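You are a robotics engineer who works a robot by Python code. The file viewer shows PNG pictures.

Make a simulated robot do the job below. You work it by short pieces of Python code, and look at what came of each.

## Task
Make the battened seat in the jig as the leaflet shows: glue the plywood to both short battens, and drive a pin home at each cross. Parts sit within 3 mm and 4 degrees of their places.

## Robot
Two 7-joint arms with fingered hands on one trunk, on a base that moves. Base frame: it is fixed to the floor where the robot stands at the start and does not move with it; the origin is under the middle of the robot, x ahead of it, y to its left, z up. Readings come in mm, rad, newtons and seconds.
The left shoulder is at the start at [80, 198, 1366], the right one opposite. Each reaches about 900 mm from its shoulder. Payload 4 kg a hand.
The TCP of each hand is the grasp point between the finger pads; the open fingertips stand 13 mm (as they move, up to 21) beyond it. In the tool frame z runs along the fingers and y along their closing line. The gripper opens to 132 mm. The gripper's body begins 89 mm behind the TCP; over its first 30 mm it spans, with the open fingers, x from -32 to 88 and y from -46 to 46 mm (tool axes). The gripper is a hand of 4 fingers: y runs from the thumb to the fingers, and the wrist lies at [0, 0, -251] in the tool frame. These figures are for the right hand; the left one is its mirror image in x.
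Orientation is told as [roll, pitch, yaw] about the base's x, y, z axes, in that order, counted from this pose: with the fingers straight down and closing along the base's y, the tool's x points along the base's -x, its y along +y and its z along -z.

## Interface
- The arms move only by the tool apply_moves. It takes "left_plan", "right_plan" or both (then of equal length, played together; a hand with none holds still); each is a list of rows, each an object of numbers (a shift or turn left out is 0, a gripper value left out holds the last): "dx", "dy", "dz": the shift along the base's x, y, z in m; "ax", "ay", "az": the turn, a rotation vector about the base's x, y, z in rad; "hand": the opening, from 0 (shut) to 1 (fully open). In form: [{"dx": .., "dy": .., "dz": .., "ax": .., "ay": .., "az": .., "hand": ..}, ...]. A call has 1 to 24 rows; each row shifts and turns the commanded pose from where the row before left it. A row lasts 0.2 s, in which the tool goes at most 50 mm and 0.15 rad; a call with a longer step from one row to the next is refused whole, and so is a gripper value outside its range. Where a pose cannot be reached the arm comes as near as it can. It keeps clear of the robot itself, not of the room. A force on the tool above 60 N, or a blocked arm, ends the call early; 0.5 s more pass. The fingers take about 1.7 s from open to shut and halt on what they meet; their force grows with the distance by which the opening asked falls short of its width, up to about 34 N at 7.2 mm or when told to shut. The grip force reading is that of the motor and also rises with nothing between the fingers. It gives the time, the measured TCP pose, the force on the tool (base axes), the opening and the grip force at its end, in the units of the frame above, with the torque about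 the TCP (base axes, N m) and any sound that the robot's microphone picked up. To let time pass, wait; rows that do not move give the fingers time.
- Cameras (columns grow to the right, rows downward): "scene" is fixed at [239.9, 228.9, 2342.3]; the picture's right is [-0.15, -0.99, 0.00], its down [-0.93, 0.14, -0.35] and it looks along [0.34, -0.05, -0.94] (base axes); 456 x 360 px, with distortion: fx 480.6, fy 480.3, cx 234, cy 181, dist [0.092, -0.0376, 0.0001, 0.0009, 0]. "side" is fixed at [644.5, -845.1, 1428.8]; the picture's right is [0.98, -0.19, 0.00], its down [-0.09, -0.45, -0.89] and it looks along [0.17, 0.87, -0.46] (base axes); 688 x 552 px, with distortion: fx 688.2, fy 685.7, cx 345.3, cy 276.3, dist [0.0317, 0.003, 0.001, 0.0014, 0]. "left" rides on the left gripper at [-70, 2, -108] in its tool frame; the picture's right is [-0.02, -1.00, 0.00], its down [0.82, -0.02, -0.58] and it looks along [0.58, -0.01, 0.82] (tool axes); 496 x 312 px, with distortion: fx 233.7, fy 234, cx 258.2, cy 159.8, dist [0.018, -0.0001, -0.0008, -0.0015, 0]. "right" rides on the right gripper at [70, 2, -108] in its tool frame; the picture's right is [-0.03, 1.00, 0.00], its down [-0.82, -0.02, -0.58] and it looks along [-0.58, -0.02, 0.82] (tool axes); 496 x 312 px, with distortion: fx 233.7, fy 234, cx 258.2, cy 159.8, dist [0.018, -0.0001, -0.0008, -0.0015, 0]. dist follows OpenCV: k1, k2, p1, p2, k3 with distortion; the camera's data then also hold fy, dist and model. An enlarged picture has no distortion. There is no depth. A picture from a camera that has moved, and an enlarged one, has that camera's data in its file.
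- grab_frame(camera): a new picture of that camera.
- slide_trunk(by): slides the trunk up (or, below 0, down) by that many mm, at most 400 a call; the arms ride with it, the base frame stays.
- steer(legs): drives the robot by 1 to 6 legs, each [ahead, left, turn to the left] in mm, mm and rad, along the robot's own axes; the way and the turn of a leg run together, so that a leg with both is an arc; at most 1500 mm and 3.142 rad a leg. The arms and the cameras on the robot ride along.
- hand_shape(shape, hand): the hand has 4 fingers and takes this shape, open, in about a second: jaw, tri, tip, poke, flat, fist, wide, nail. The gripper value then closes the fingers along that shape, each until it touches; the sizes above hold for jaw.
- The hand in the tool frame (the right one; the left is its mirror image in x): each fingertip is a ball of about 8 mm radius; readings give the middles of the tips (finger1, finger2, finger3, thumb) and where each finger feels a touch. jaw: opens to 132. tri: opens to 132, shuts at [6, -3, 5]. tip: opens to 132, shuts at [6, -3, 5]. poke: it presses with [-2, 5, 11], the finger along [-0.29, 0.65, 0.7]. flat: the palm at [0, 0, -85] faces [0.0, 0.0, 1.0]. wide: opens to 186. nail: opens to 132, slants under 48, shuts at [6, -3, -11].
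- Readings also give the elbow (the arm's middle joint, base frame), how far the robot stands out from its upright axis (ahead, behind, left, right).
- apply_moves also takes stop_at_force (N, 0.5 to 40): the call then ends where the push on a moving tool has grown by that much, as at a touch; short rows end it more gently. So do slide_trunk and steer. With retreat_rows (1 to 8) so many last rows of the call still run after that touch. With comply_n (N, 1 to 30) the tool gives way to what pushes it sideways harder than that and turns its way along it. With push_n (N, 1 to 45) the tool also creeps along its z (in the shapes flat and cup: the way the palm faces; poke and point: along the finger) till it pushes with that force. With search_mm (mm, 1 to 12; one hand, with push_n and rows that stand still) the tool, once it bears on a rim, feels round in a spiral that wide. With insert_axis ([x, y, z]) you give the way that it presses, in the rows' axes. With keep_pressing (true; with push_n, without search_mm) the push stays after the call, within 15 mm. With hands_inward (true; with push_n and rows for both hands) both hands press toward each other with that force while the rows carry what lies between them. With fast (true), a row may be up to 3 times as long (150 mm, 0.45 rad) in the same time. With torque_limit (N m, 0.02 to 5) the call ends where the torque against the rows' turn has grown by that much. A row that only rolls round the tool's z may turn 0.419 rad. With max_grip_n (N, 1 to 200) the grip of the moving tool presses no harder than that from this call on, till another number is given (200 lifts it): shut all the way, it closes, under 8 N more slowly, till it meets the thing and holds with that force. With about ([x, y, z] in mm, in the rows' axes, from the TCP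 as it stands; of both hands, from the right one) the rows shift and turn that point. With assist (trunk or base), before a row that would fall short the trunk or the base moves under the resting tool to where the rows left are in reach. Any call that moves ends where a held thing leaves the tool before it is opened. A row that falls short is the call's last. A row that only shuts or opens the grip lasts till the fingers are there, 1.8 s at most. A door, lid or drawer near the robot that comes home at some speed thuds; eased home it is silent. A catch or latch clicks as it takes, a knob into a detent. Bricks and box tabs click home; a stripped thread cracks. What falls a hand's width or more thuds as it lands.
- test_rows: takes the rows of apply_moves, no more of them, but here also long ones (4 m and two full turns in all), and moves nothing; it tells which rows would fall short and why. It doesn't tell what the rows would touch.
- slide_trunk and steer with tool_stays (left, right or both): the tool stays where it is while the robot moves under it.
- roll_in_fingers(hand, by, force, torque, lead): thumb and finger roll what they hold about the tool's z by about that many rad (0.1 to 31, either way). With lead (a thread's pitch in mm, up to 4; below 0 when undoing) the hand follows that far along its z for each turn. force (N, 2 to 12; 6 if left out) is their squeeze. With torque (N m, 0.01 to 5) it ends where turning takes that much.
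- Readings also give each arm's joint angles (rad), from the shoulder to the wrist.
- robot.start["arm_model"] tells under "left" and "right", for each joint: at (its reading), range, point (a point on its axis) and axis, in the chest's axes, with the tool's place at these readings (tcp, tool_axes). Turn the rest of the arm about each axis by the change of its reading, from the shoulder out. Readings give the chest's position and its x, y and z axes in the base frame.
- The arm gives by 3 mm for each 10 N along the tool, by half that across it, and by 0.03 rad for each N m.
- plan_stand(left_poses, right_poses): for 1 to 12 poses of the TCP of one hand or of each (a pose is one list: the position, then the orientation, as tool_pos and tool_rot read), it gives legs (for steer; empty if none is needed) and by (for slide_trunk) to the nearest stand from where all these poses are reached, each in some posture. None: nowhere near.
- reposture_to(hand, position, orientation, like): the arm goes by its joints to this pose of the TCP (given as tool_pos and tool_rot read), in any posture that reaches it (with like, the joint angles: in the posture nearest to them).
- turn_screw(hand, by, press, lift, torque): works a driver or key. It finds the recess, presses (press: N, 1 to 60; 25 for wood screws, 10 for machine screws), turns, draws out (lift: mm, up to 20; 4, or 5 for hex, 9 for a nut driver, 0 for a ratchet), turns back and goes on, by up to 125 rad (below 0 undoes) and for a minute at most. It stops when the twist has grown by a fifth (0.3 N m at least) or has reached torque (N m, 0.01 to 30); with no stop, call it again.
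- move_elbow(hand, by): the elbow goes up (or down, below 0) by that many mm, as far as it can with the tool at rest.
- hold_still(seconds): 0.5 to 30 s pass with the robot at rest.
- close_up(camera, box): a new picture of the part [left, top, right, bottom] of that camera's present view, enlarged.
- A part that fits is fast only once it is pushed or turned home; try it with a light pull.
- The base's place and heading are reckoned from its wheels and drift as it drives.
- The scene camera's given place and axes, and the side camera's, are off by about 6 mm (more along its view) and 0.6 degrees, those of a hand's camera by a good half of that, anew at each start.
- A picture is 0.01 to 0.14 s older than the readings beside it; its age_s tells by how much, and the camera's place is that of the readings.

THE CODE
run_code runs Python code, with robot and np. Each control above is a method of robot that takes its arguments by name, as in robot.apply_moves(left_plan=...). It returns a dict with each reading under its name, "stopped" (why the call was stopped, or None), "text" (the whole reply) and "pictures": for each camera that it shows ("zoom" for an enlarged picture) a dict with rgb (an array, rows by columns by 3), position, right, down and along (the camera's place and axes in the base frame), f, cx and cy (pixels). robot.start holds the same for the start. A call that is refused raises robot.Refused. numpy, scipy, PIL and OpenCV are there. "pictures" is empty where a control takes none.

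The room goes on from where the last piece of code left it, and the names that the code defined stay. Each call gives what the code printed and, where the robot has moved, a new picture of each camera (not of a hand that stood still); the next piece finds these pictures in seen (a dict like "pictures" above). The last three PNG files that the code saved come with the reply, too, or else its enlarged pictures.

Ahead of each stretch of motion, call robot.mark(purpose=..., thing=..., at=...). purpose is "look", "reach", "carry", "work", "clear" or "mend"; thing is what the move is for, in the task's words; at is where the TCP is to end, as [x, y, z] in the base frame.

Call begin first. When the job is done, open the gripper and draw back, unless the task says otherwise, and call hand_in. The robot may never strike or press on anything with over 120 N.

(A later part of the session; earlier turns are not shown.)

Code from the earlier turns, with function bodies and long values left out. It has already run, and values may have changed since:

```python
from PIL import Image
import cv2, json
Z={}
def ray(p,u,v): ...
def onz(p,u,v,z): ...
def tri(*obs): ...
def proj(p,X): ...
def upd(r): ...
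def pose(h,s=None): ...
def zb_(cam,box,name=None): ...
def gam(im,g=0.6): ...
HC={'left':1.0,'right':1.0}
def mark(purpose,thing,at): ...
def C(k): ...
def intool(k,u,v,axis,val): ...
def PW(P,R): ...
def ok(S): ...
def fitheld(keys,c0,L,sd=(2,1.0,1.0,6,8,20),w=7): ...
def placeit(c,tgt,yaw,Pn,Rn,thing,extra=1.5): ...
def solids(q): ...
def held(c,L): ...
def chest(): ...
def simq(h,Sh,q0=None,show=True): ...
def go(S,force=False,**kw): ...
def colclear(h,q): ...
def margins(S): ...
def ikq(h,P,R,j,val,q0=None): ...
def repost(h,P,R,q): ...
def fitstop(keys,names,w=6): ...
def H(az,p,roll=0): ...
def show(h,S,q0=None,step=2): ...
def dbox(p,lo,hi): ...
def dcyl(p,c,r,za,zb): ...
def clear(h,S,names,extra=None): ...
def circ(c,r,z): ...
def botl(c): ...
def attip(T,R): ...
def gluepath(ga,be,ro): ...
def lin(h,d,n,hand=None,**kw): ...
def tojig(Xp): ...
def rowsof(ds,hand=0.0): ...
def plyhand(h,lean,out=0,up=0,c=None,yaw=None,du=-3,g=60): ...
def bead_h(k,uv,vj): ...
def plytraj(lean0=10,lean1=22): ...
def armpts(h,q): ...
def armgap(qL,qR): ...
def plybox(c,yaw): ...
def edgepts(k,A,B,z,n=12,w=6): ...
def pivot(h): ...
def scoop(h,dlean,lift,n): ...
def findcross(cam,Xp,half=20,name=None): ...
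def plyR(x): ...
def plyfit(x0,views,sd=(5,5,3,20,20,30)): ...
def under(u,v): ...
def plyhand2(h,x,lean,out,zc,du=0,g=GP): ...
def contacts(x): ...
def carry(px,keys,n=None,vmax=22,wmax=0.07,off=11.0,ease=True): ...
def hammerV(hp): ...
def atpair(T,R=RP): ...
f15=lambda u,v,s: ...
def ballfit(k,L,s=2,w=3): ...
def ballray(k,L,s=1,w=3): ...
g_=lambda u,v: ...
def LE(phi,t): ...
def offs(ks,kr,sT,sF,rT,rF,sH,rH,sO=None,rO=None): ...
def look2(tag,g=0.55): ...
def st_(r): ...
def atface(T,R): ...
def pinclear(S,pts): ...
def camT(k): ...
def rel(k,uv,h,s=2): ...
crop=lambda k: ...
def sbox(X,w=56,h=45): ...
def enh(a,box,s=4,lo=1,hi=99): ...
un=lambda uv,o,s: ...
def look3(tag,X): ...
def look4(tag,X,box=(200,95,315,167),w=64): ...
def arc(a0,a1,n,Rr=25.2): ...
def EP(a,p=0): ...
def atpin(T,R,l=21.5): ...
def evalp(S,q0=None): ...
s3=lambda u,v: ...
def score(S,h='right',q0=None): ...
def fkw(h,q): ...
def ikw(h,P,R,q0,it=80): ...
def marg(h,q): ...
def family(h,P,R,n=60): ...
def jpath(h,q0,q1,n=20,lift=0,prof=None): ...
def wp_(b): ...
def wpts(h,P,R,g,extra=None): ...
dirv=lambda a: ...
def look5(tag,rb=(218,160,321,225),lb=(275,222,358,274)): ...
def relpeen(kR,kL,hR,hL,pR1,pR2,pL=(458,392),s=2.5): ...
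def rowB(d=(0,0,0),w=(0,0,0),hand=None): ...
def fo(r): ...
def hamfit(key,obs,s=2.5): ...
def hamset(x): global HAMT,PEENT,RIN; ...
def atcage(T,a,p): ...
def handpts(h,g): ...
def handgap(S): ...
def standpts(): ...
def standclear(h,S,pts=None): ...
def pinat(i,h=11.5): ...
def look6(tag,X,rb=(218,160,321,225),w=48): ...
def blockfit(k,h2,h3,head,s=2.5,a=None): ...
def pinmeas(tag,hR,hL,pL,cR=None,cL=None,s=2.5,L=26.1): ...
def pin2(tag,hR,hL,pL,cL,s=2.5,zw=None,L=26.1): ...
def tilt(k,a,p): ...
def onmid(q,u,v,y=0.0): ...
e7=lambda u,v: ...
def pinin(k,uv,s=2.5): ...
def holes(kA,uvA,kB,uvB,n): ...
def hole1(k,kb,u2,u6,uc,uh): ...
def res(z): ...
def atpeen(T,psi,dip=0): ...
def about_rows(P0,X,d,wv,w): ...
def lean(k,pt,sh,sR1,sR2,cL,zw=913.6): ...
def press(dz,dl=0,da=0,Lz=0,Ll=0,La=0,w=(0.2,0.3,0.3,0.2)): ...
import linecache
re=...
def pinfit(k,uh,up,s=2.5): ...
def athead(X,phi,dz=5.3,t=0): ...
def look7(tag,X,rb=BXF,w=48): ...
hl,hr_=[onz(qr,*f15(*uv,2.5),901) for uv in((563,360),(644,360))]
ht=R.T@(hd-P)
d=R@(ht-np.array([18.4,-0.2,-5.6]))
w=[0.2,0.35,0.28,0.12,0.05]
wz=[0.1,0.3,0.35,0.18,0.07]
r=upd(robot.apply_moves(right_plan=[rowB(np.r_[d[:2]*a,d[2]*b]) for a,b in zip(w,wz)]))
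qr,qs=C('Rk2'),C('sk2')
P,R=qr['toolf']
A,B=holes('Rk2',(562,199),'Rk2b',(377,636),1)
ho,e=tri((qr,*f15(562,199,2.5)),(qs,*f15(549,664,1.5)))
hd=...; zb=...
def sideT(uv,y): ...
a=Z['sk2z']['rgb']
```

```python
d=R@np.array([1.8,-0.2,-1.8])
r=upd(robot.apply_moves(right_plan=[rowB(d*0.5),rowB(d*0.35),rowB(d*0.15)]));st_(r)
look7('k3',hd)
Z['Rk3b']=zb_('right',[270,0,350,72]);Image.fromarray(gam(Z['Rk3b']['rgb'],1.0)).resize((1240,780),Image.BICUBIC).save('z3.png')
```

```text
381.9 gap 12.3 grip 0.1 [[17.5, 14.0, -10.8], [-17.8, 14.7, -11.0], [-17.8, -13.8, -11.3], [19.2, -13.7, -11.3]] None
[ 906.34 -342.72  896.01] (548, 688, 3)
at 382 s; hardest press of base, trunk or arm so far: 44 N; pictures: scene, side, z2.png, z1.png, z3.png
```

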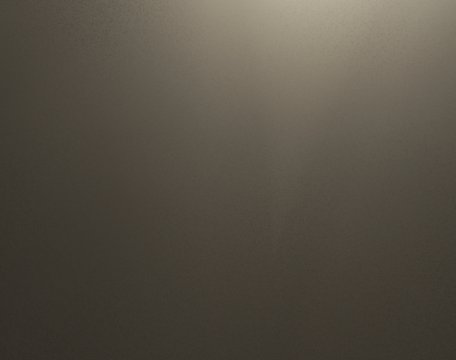

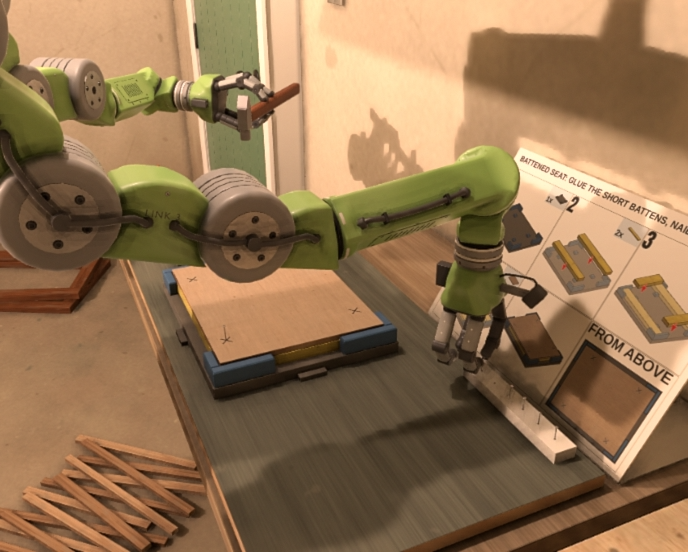

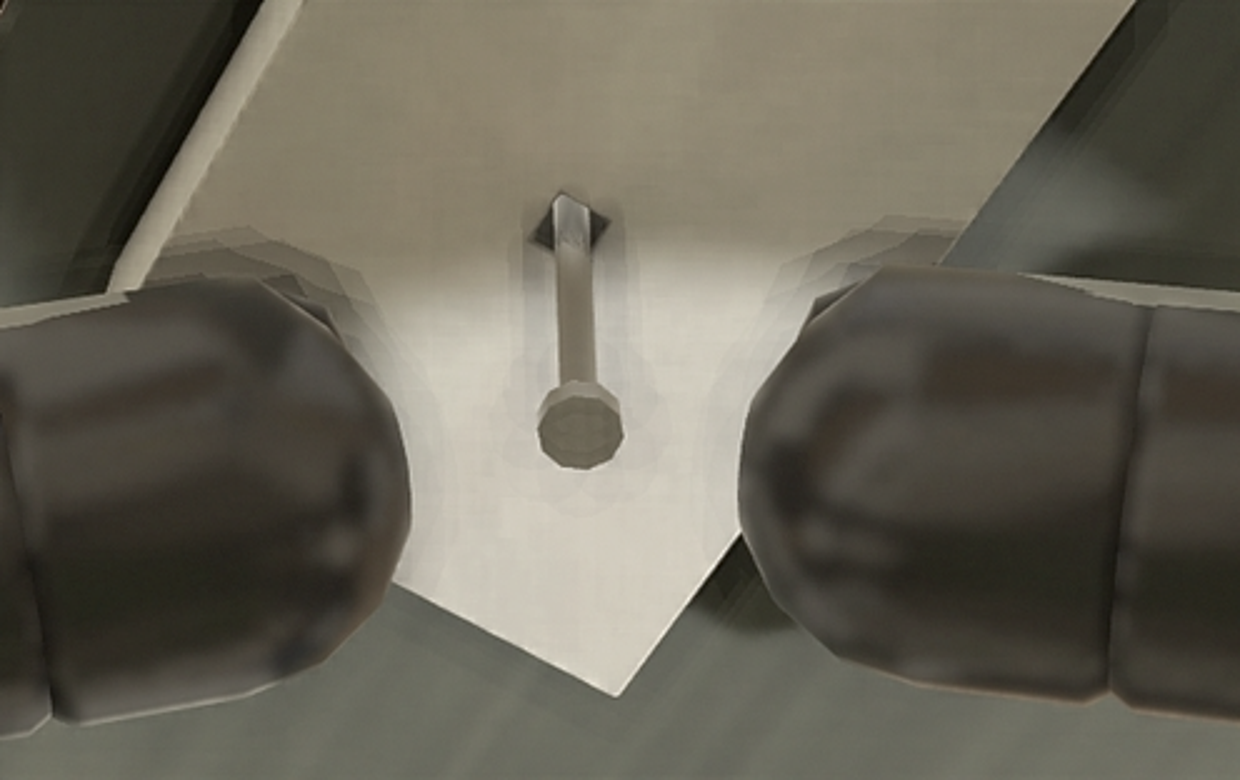

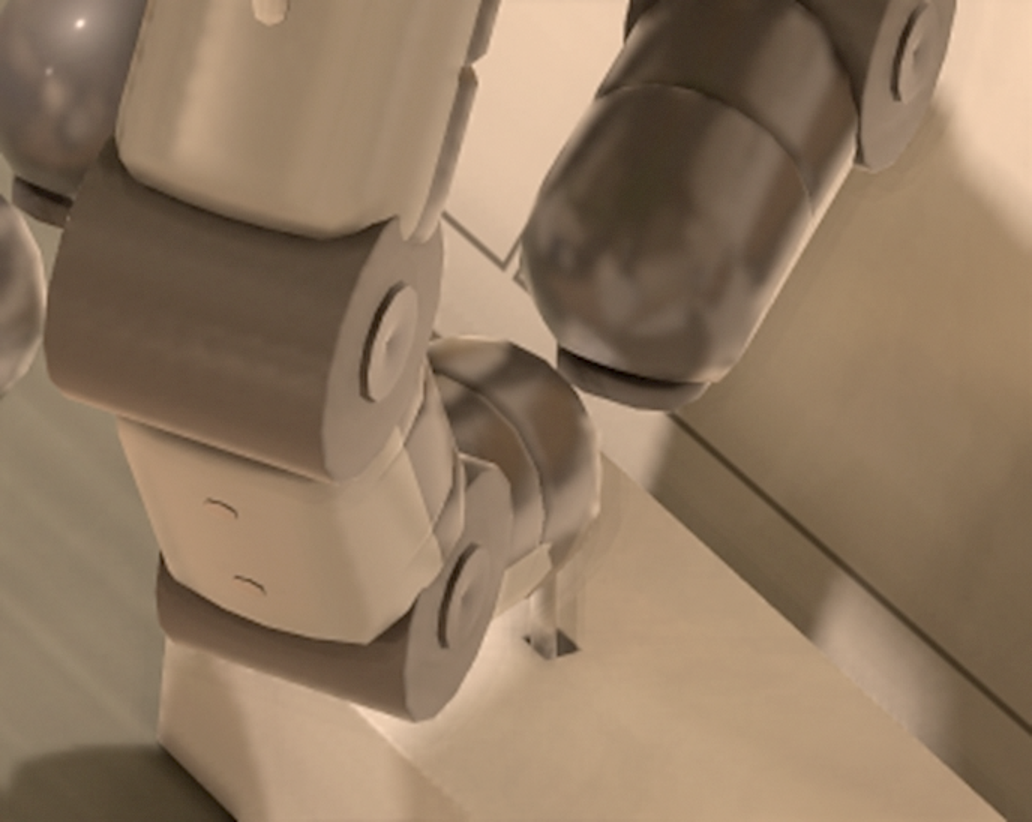

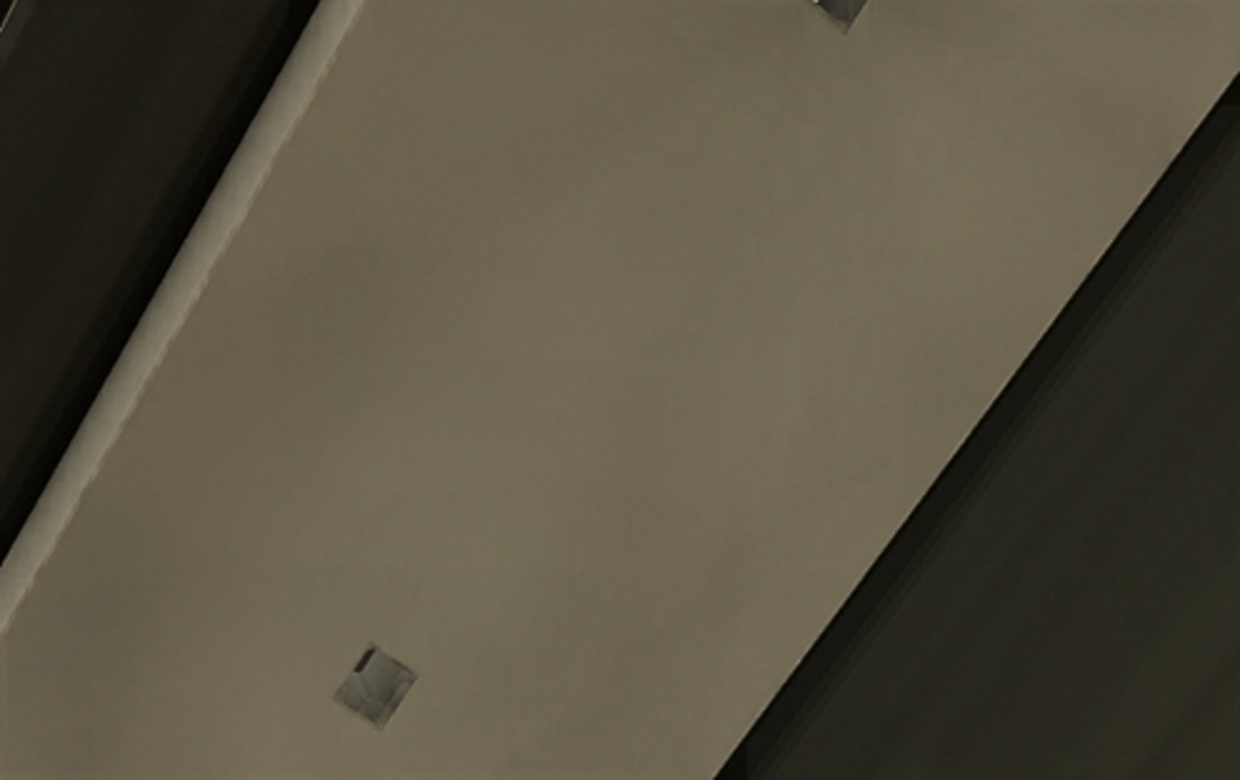

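```python
qr,qs=C('Rk3'),C('sk3');P,R=qr['toolf']
A,B=holes('Rk3',(569,228),'Rk3b',(375,686),1);ho,e=tri((qr,*f15(569,228,2.5)),(qs,*f15(552,644,1.5)));print(A,ho,e)
hs=[]
for zb in (A[2],ho[2]):
    hd=onz(qr,*f15(580,432,2.5),zb+16.1);hs.append(R.T@(hd-P));print('head in tool',np.round(hs[-1],2))
print('head top',sideT((556,421),0),'nail top edge',sideT((558,358),-8.6),sideT((650,385),-8.6))
```

```text
[ 917.03 -358.65  884.5 ] [ 917.13 -358.81  884.46] [0.2, 0.2]
head in tool [17.47 -0.15 -4.52]
head in tool [17.45 -0.15 -4.48]
head top [18.5  0.  -5. ] nail top edge [15.2 -8.6 -3.7] [21.3 -8.6 -3.8]
at 382 s; hardest press of base, trunk or arm so far: 44 N; pictures: none, as the robot has not moved
```

```python
r=upd(robot.apply_moves(right_plan=[rowB(R@np.array([-0.3,0,0.45])),rowB(hand=0.0),rowB(),rowB(),rowB()],max_grip_n=7));HC['right']=0;st_(r);print(r.get('right_mean force'))
look7('k4',hd)
```

```text
383.8 gap 0.1 grip 7.2 [[18.2, 3.9, -12.7], [-18.5, 5.5, -11.4], [-17.6, -6.2, -10.2], [18.9, -5.7, -11.9]] None
[0.08, -0.69, 1.54]
[ 905.32 -341.49  897.71] (548, 688, 3)
at 384 s; hardest press of base, trunk or arm so far: 44 N; pictures: scene, right, side, z2.png, z1.png
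```

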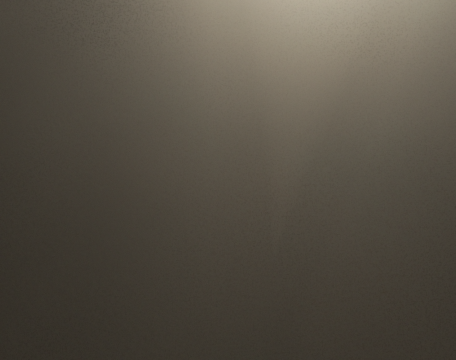

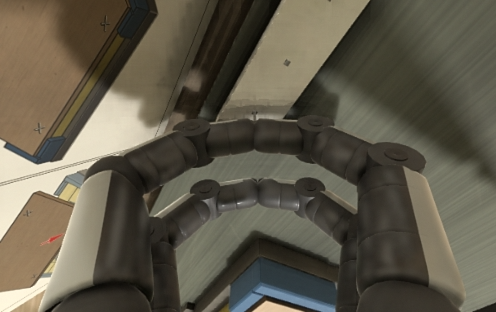

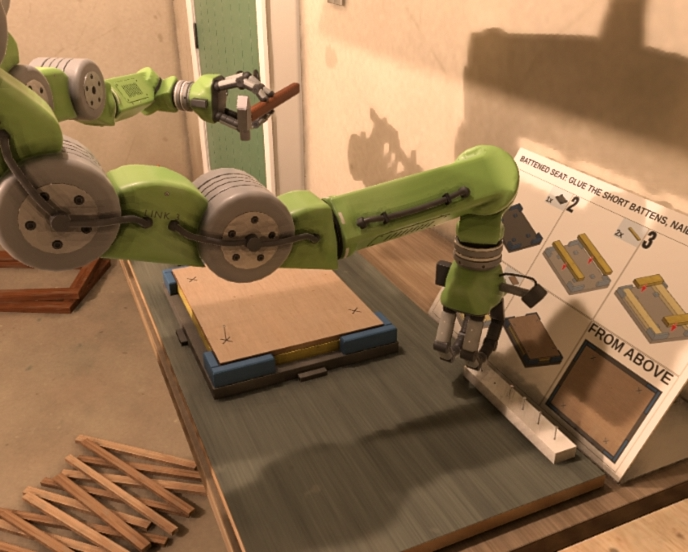

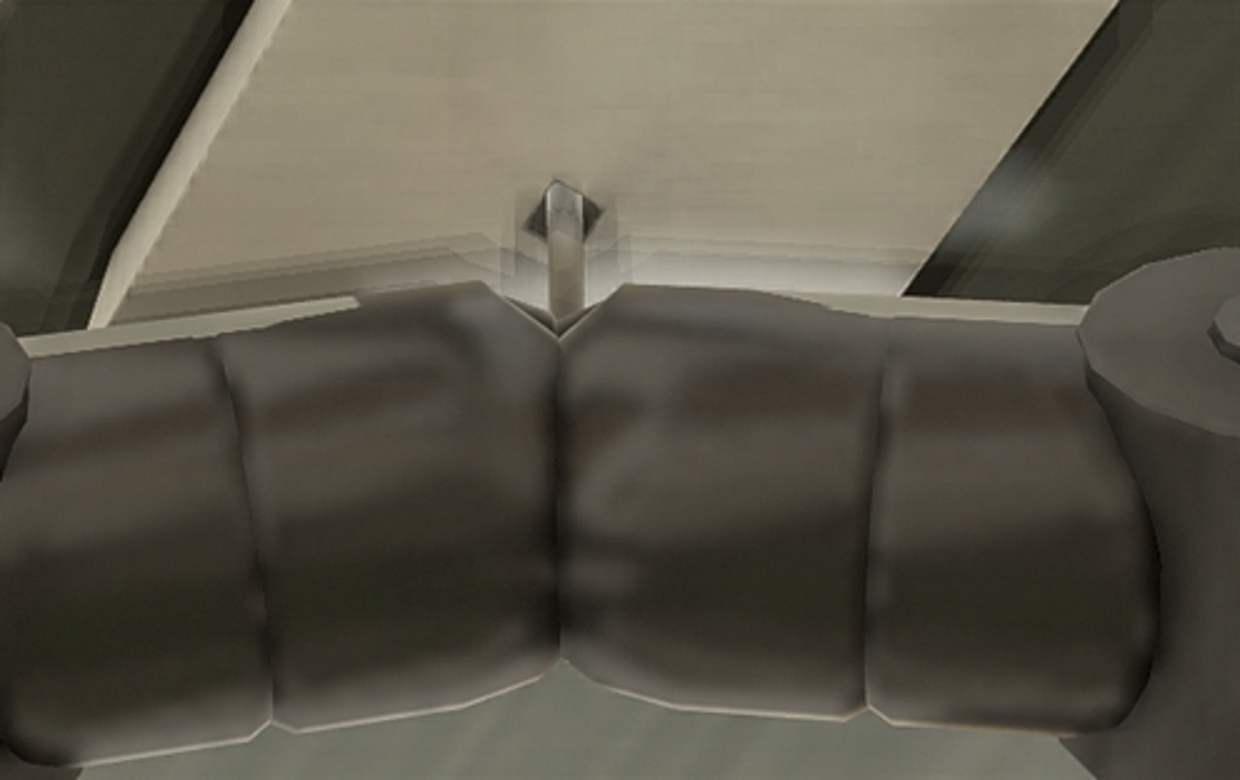

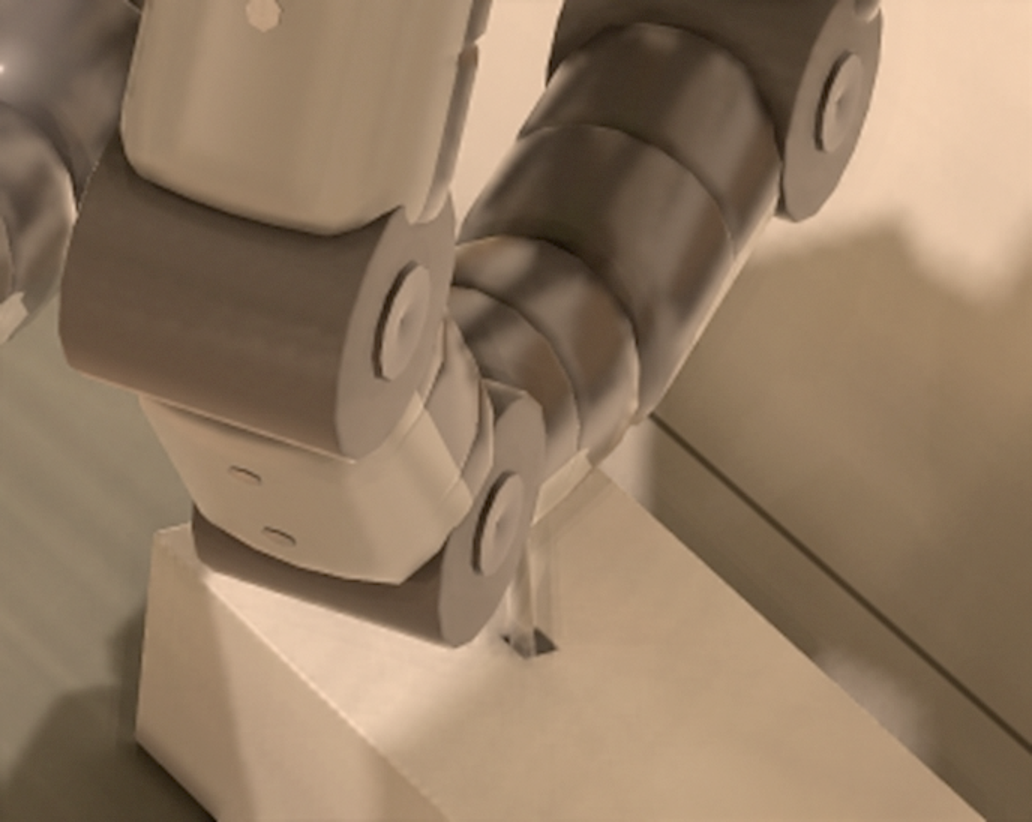

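```python
mark('carry','pin out of its block',pose('right')[0]+(0,0,5))
r=upd(robot.apply_moves(right_plan=rowsof([(0,0,1),(0,0,2),(0,0,2),(0,0,0),(0,0,0)],hand=None)));st_(r);print(r.get('right_mean force'))
look7('k5',hd)
```

```text
384.9 gap 0.1 grip 6.6 [[18.2, 3.9, -12.7], [-18.5, 5.5, -11.4], [-17.6, -6.2, -10.2], [18.9, -5.7, -11.9]] None
[0.12, -0.29, 0.1]
[ 906.09 -343.18  901.73] (548, 688, 3)
at 385 s; hardest press of base, trunk or arm so far: 44 N; pictures: scene, right, side, z2.png, z1.png
```

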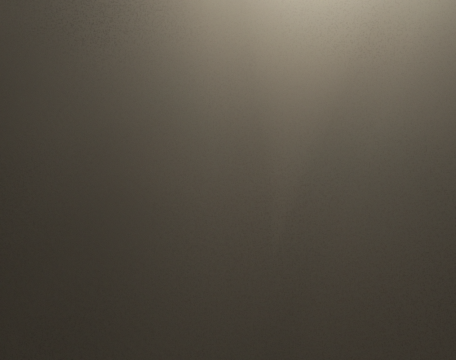

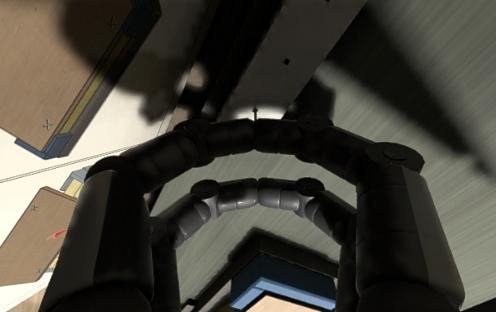

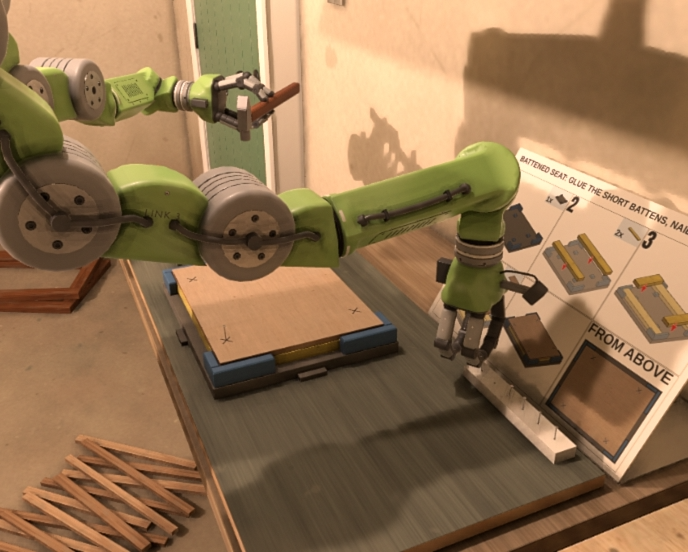

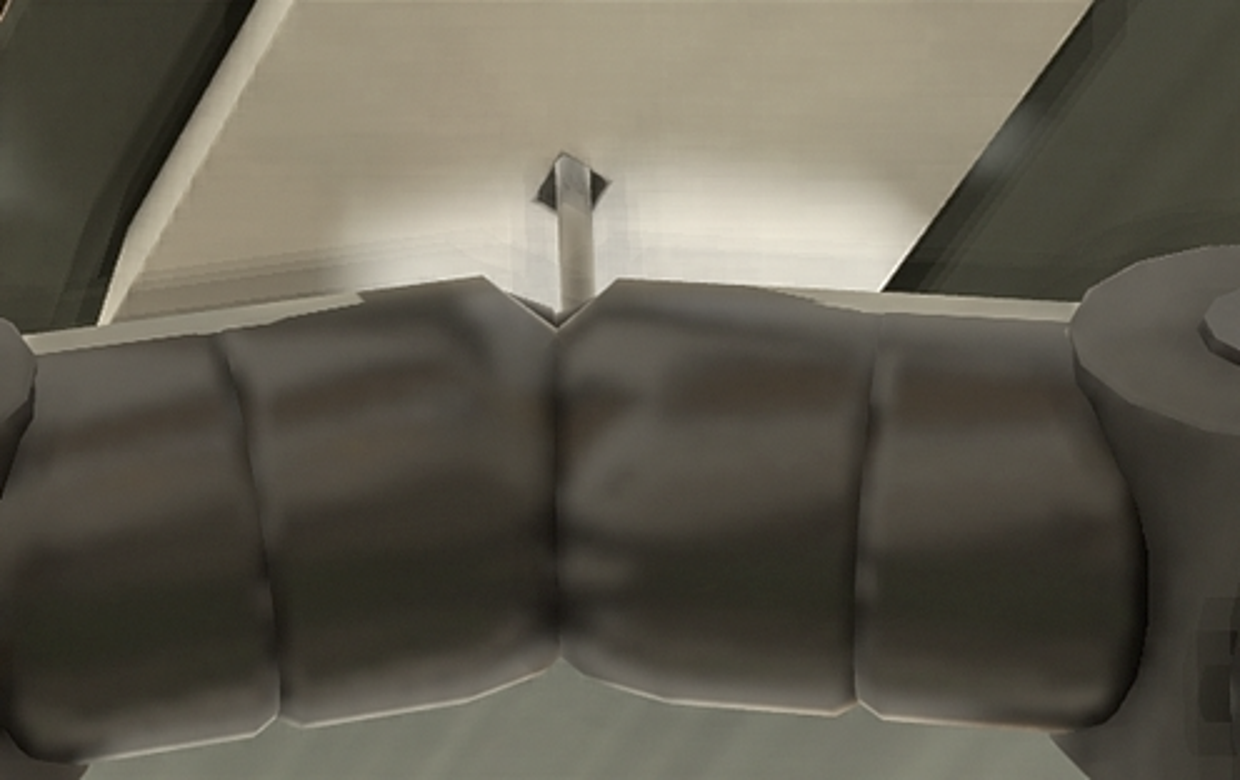

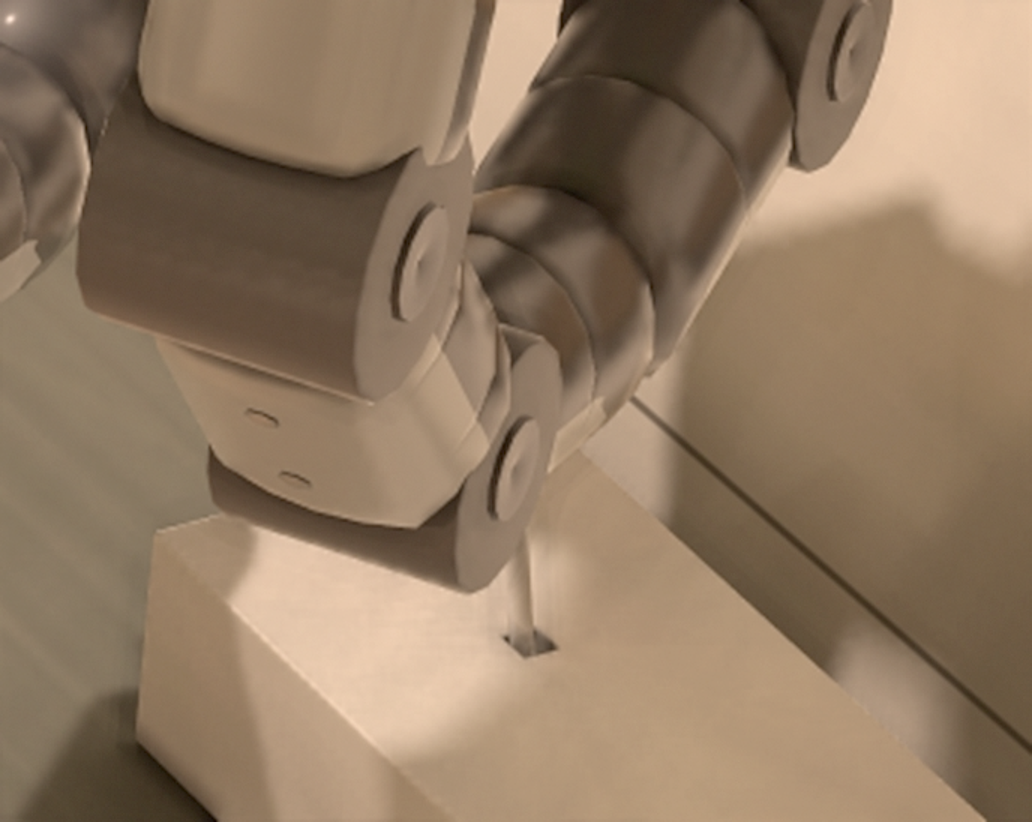

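```python
q=C('Rk5');P,R=q['toolf']
ho,e=tri((q,*f15(571,187,2.5)),(C('sk5'),*f15(528,644,1.5)));print(ho,e)
hdw=onz(q,*f15(571,187,2.5),ho[2])+(onz(C('Rk3'),*f15(580,432,2.5),884.48+16.1)-onz(C('Rk3'),*f15(569,228,2.5),884.48))
ht=R.T@(hdw-P);d=R@(ht-np.array([18.3,-0.3,-6.2]));print(ht,d)
mark('mend','pin, by its head',P+d)
rows=[rowB(hand=10/132)]+[rowB(d*x) for x in (0.2,0.35,0.3,0.15)]
r=upd(robot.apply_moves(right_plan=rows));HC['right']=10/132;st_(r)
look7('k6',hd)
Z['Rk6b']=zb_('right',[270,0,350,72]);Image.fromarray(gam(Z['Rk6b']['rgb'],1.0)).resize((1240,780),Image.BICUBIC).save('z3.png')
```

```text
[ 916.65 -359.05  884.78] [0.2, 0.2]
[17.08 -0.1   0.91] [-0.83  0.89 -7.11]
386.9 gap 8.7 grip 0.0 [[17.8, 12.3, -11.0], [-18.4, 13.3, -11.8], [-18.2, -13.5, -10.4], [19.0, -12.2, -10.8]] None
[ 905.03 -341.8   893.72] (548, 688, 3)
at 387 s; hardest press of base, trunk or arm so far: 44 N; pictures: scene, right, side, z2.png, z1.png, z3.png
```

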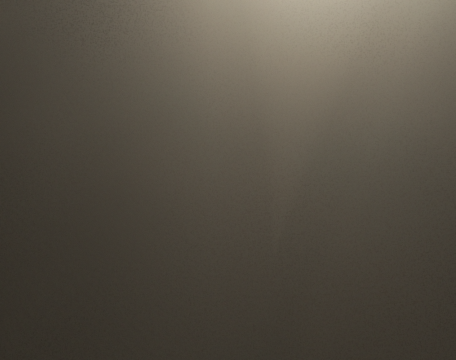

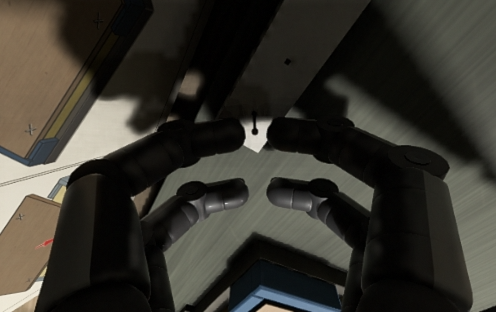

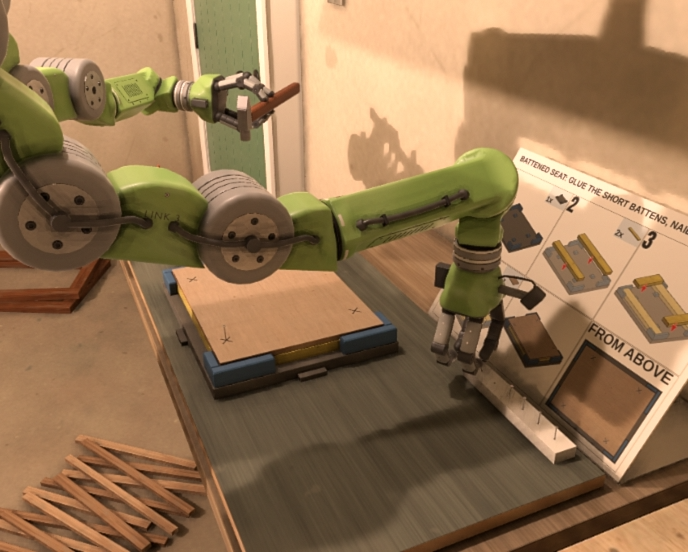

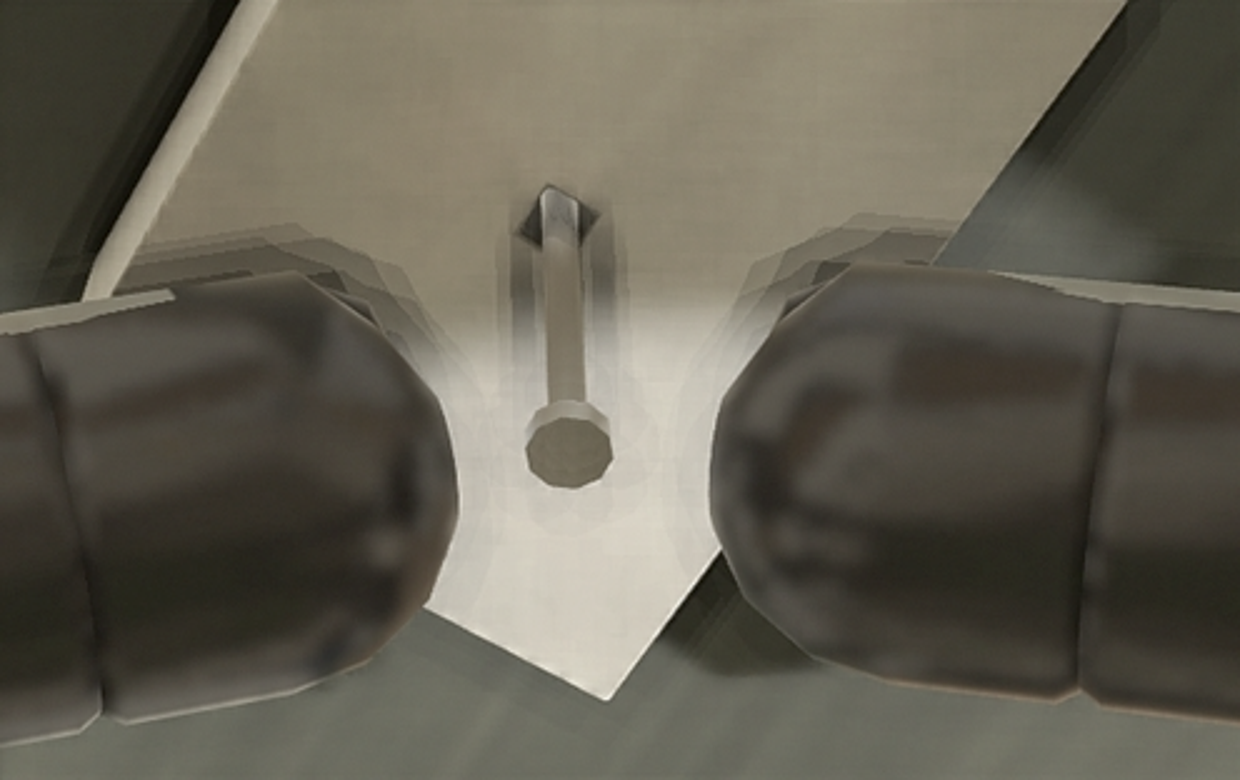

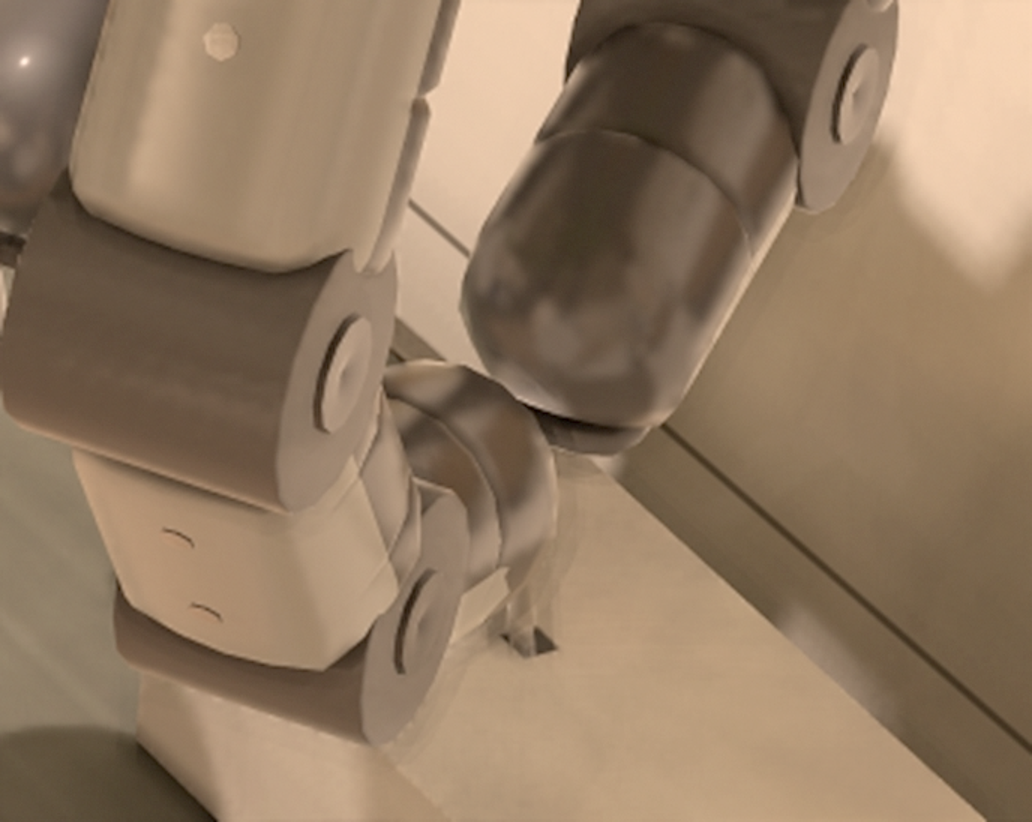

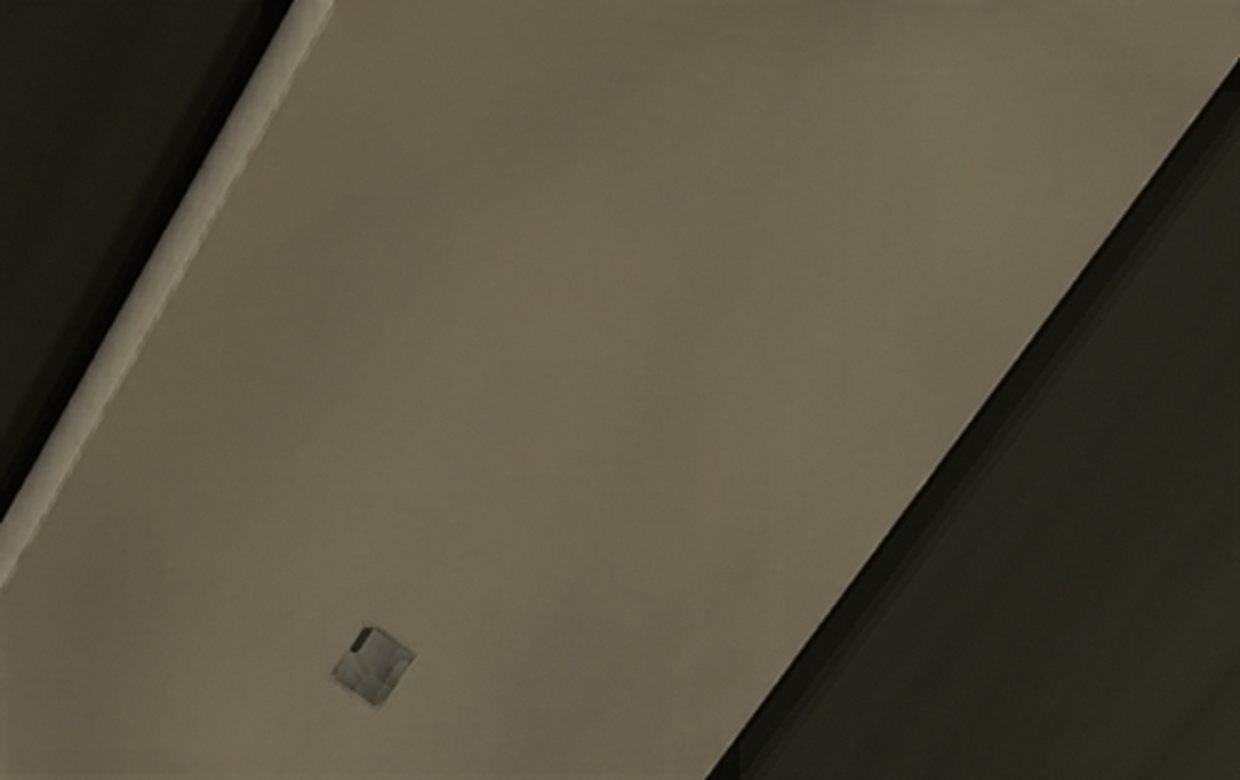

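```python
def headfit(k,uh,u1,u2,us):
    qr,qs=C('R'+k),C('s'+k);P,R=qr['toolf']
    A,B=holes('R'+k,u1,'R'+k+'b',u2,1);ho,e=tri((qr,*f15(*u1,2.5)),(qs,*f15(*us,1.5)))
    hs=[R.T@(onz(qr,*f15(*uh,2.5),zb+16.1)-P) for zb in (A[2],ho[2])];print(np.round(hs,2),A[2],ho[2]);return np.mean(hs,0)
ht=headfit('k6',(569,452),(558,222),(373,666),(528,644))
if -7.6<ht[2]<-5.5 and abs(ht[0]-18.3)<1.3:
    r=upd(robot.apply_moves(right_plan=[rowB(hand=0.0),rowB(),rowB(),rowB()],max_grip_n=7));HC['right']=0;st_(r);print(r.get('right_mean force'))
    look7('k7',hd)
```

```text
[[17.89 -0.56 -6.97]
 [17.85 -0.56 -6.89]] 884.6249501129719 884.5444137384183
388.2 gap 0.0 grip 2.8 [[17.9, 4.6, -12.9], [-18.4, 6.0, -11.7], [-18.7, -6.5, -11.6], [19.2, -5.1, -11.8]] None
[-0.08, 0.11, 0.13]
[ 905.08 -341.61  893.91] (548, 688, 3)
at 388 s; hardest press of base, trunk or arm so far: 44 N; pictures: scene, right, side, z2.png, z1.png
```

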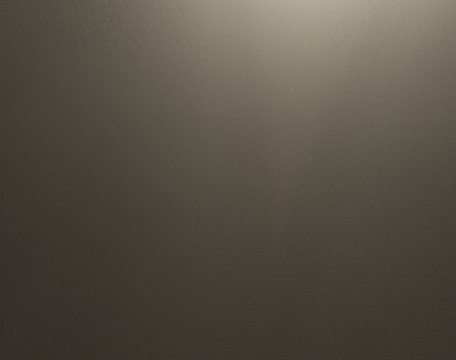

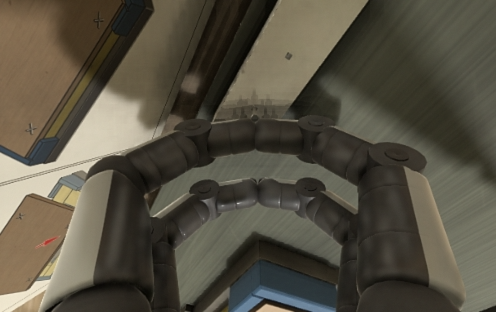

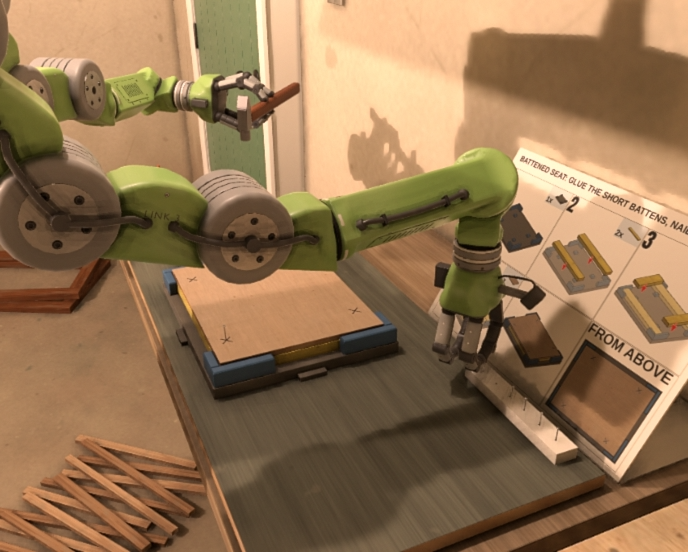

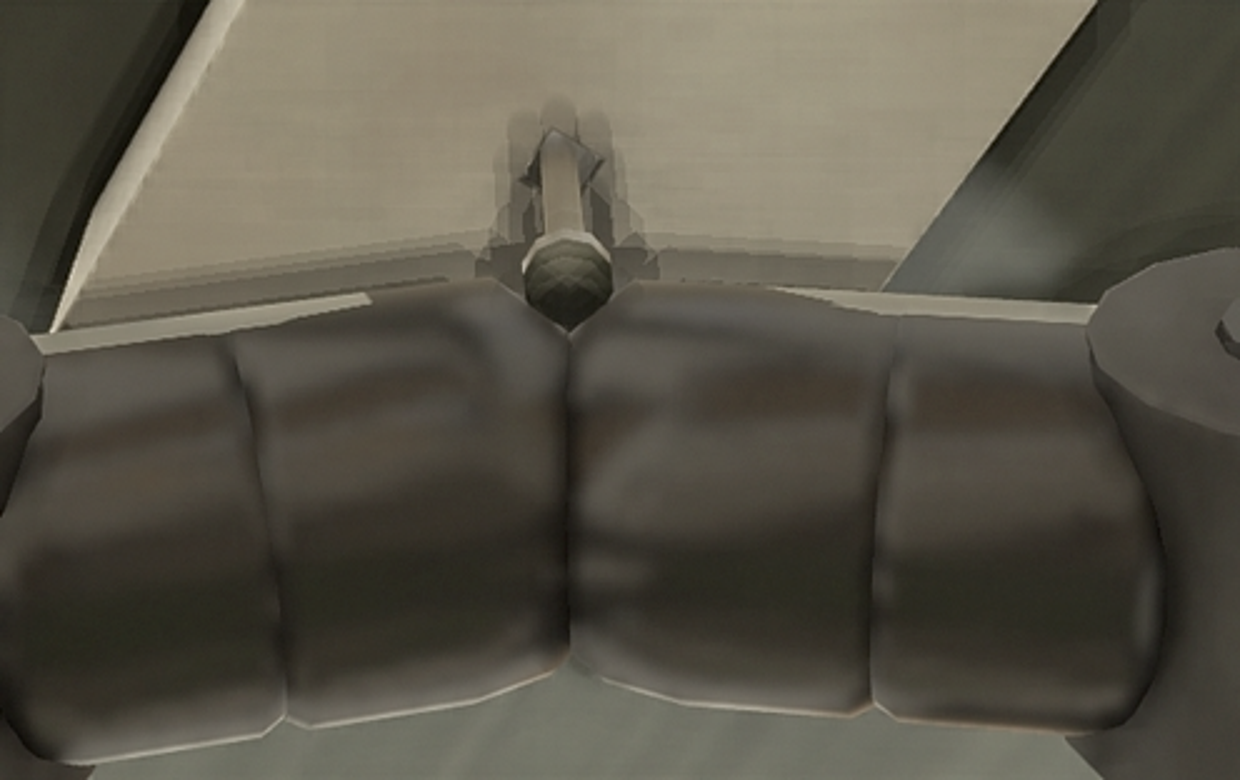

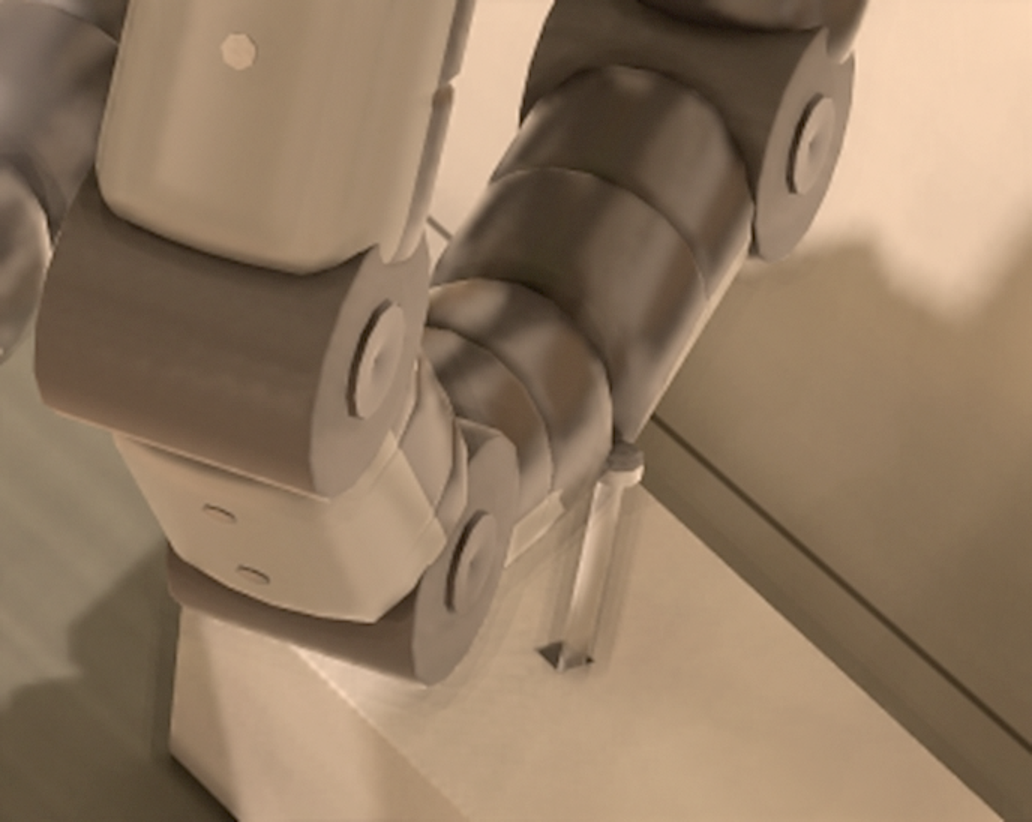

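```python
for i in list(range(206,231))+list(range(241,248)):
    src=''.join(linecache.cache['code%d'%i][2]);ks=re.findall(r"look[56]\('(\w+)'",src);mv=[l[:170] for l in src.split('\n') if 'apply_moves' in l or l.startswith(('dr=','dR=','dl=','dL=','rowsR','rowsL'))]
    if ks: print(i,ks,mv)
keys=[k for k in Z if re.fullmatch(r'R[fg]\d+',k) and 'tips' in Z[k]];print(keys)
def cagecrop(k,w=17,h=17,s=9):
    q=C(k);P,R=q['toolf'];pts=[(-8,-w*0.6,-3.5),(-8,w*0.6,-3.5),(-24,w*0.6,-3.5),(-24,-w*0.6,-3.5)]
    c=proj(q,P+R@np.array([-15,0,-4.]));a=proj(q,P+R@np.array([-15,10,-4.]));sc=np.linalg.norm(np.array(a)-np.array(c))/10
    im=Image.fromarray(gam(Z[k]['rgb'],0.65)).transform((260,260),Image.EXTENT,(c[0]-9*sc,c[1]-10*sc,c[0]+9*sc,c[1]+8*sc),Image.BICUBIC)
    im=np.array(im);cv2.putText(im,k,(3,16),0,0.55,(255,255,0),1);return im
sel=['Re1','Re8','Re19']+[k for k in keys if k[1]=='f'][:14]+['Rg6','Rg7','Rg8','Rh4','Rj4','Rj8','Rj9']
sel=[k for k in sel if k in Z][:24]
ims=[cagecrop(k) for k in sel];ims+=[np.zeros((260,260,3),np.uint8)]*(24-len(ims))
Image.fromarray(np.vstack([np.hstack(ims[i:i+6]) for i in range(0,24,6)])).save('z2.png')
```

```text
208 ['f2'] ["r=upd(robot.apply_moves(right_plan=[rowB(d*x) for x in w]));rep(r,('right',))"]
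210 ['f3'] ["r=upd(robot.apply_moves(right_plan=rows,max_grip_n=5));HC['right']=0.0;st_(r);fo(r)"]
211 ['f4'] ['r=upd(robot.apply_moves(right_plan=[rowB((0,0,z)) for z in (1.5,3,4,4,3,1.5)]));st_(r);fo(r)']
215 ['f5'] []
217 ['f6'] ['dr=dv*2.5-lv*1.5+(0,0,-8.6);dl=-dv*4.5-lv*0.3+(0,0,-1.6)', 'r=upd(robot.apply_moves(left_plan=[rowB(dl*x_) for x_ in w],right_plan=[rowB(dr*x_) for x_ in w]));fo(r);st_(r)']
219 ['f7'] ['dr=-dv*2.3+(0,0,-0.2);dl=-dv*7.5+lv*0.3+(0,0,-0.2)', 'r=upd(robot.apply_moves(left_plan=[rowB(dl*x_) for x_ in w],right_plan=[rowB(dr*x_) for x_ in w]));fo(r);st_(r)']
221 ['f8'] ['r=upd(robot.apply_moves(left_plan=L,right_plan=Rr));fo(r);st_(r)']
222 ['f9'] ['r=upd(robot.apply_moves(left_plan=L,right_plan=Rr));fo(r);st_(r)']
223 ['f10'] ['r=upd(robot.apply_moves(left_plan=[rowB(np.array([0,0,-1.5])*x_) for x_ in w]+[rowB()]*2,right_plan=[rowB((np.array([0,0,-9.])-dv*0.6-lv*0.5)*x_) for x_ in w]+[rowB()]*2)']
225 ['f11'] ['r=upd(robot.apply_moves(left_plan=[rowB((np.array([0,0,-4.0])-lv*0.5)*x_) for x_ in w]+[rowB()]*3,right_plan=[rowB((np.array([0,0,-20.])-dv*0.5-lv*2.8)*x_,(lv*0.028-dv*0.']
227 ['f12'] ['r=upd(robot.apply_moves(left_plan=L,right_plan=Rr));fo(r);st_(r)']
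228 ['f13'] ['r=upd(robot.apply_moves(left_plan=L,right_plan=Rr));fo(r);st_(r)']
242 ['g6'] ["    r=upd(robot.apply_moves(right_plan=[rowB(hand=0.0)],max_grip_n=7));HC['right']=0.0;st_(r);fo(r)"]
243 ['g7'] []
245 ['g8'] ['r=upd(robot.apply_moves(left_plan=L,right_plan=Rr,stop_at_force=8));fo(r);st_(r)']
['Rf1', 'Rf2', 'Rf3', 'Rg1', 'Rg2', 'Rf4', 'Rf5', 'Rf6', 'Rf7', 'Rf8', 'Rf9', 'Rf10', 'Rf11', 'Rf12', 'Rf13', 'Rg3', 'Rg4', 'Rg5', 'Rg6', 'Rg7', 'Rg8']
at 388 s; hardest press of base, trunk or arm so far: 44 N; pictures: z2.png
```

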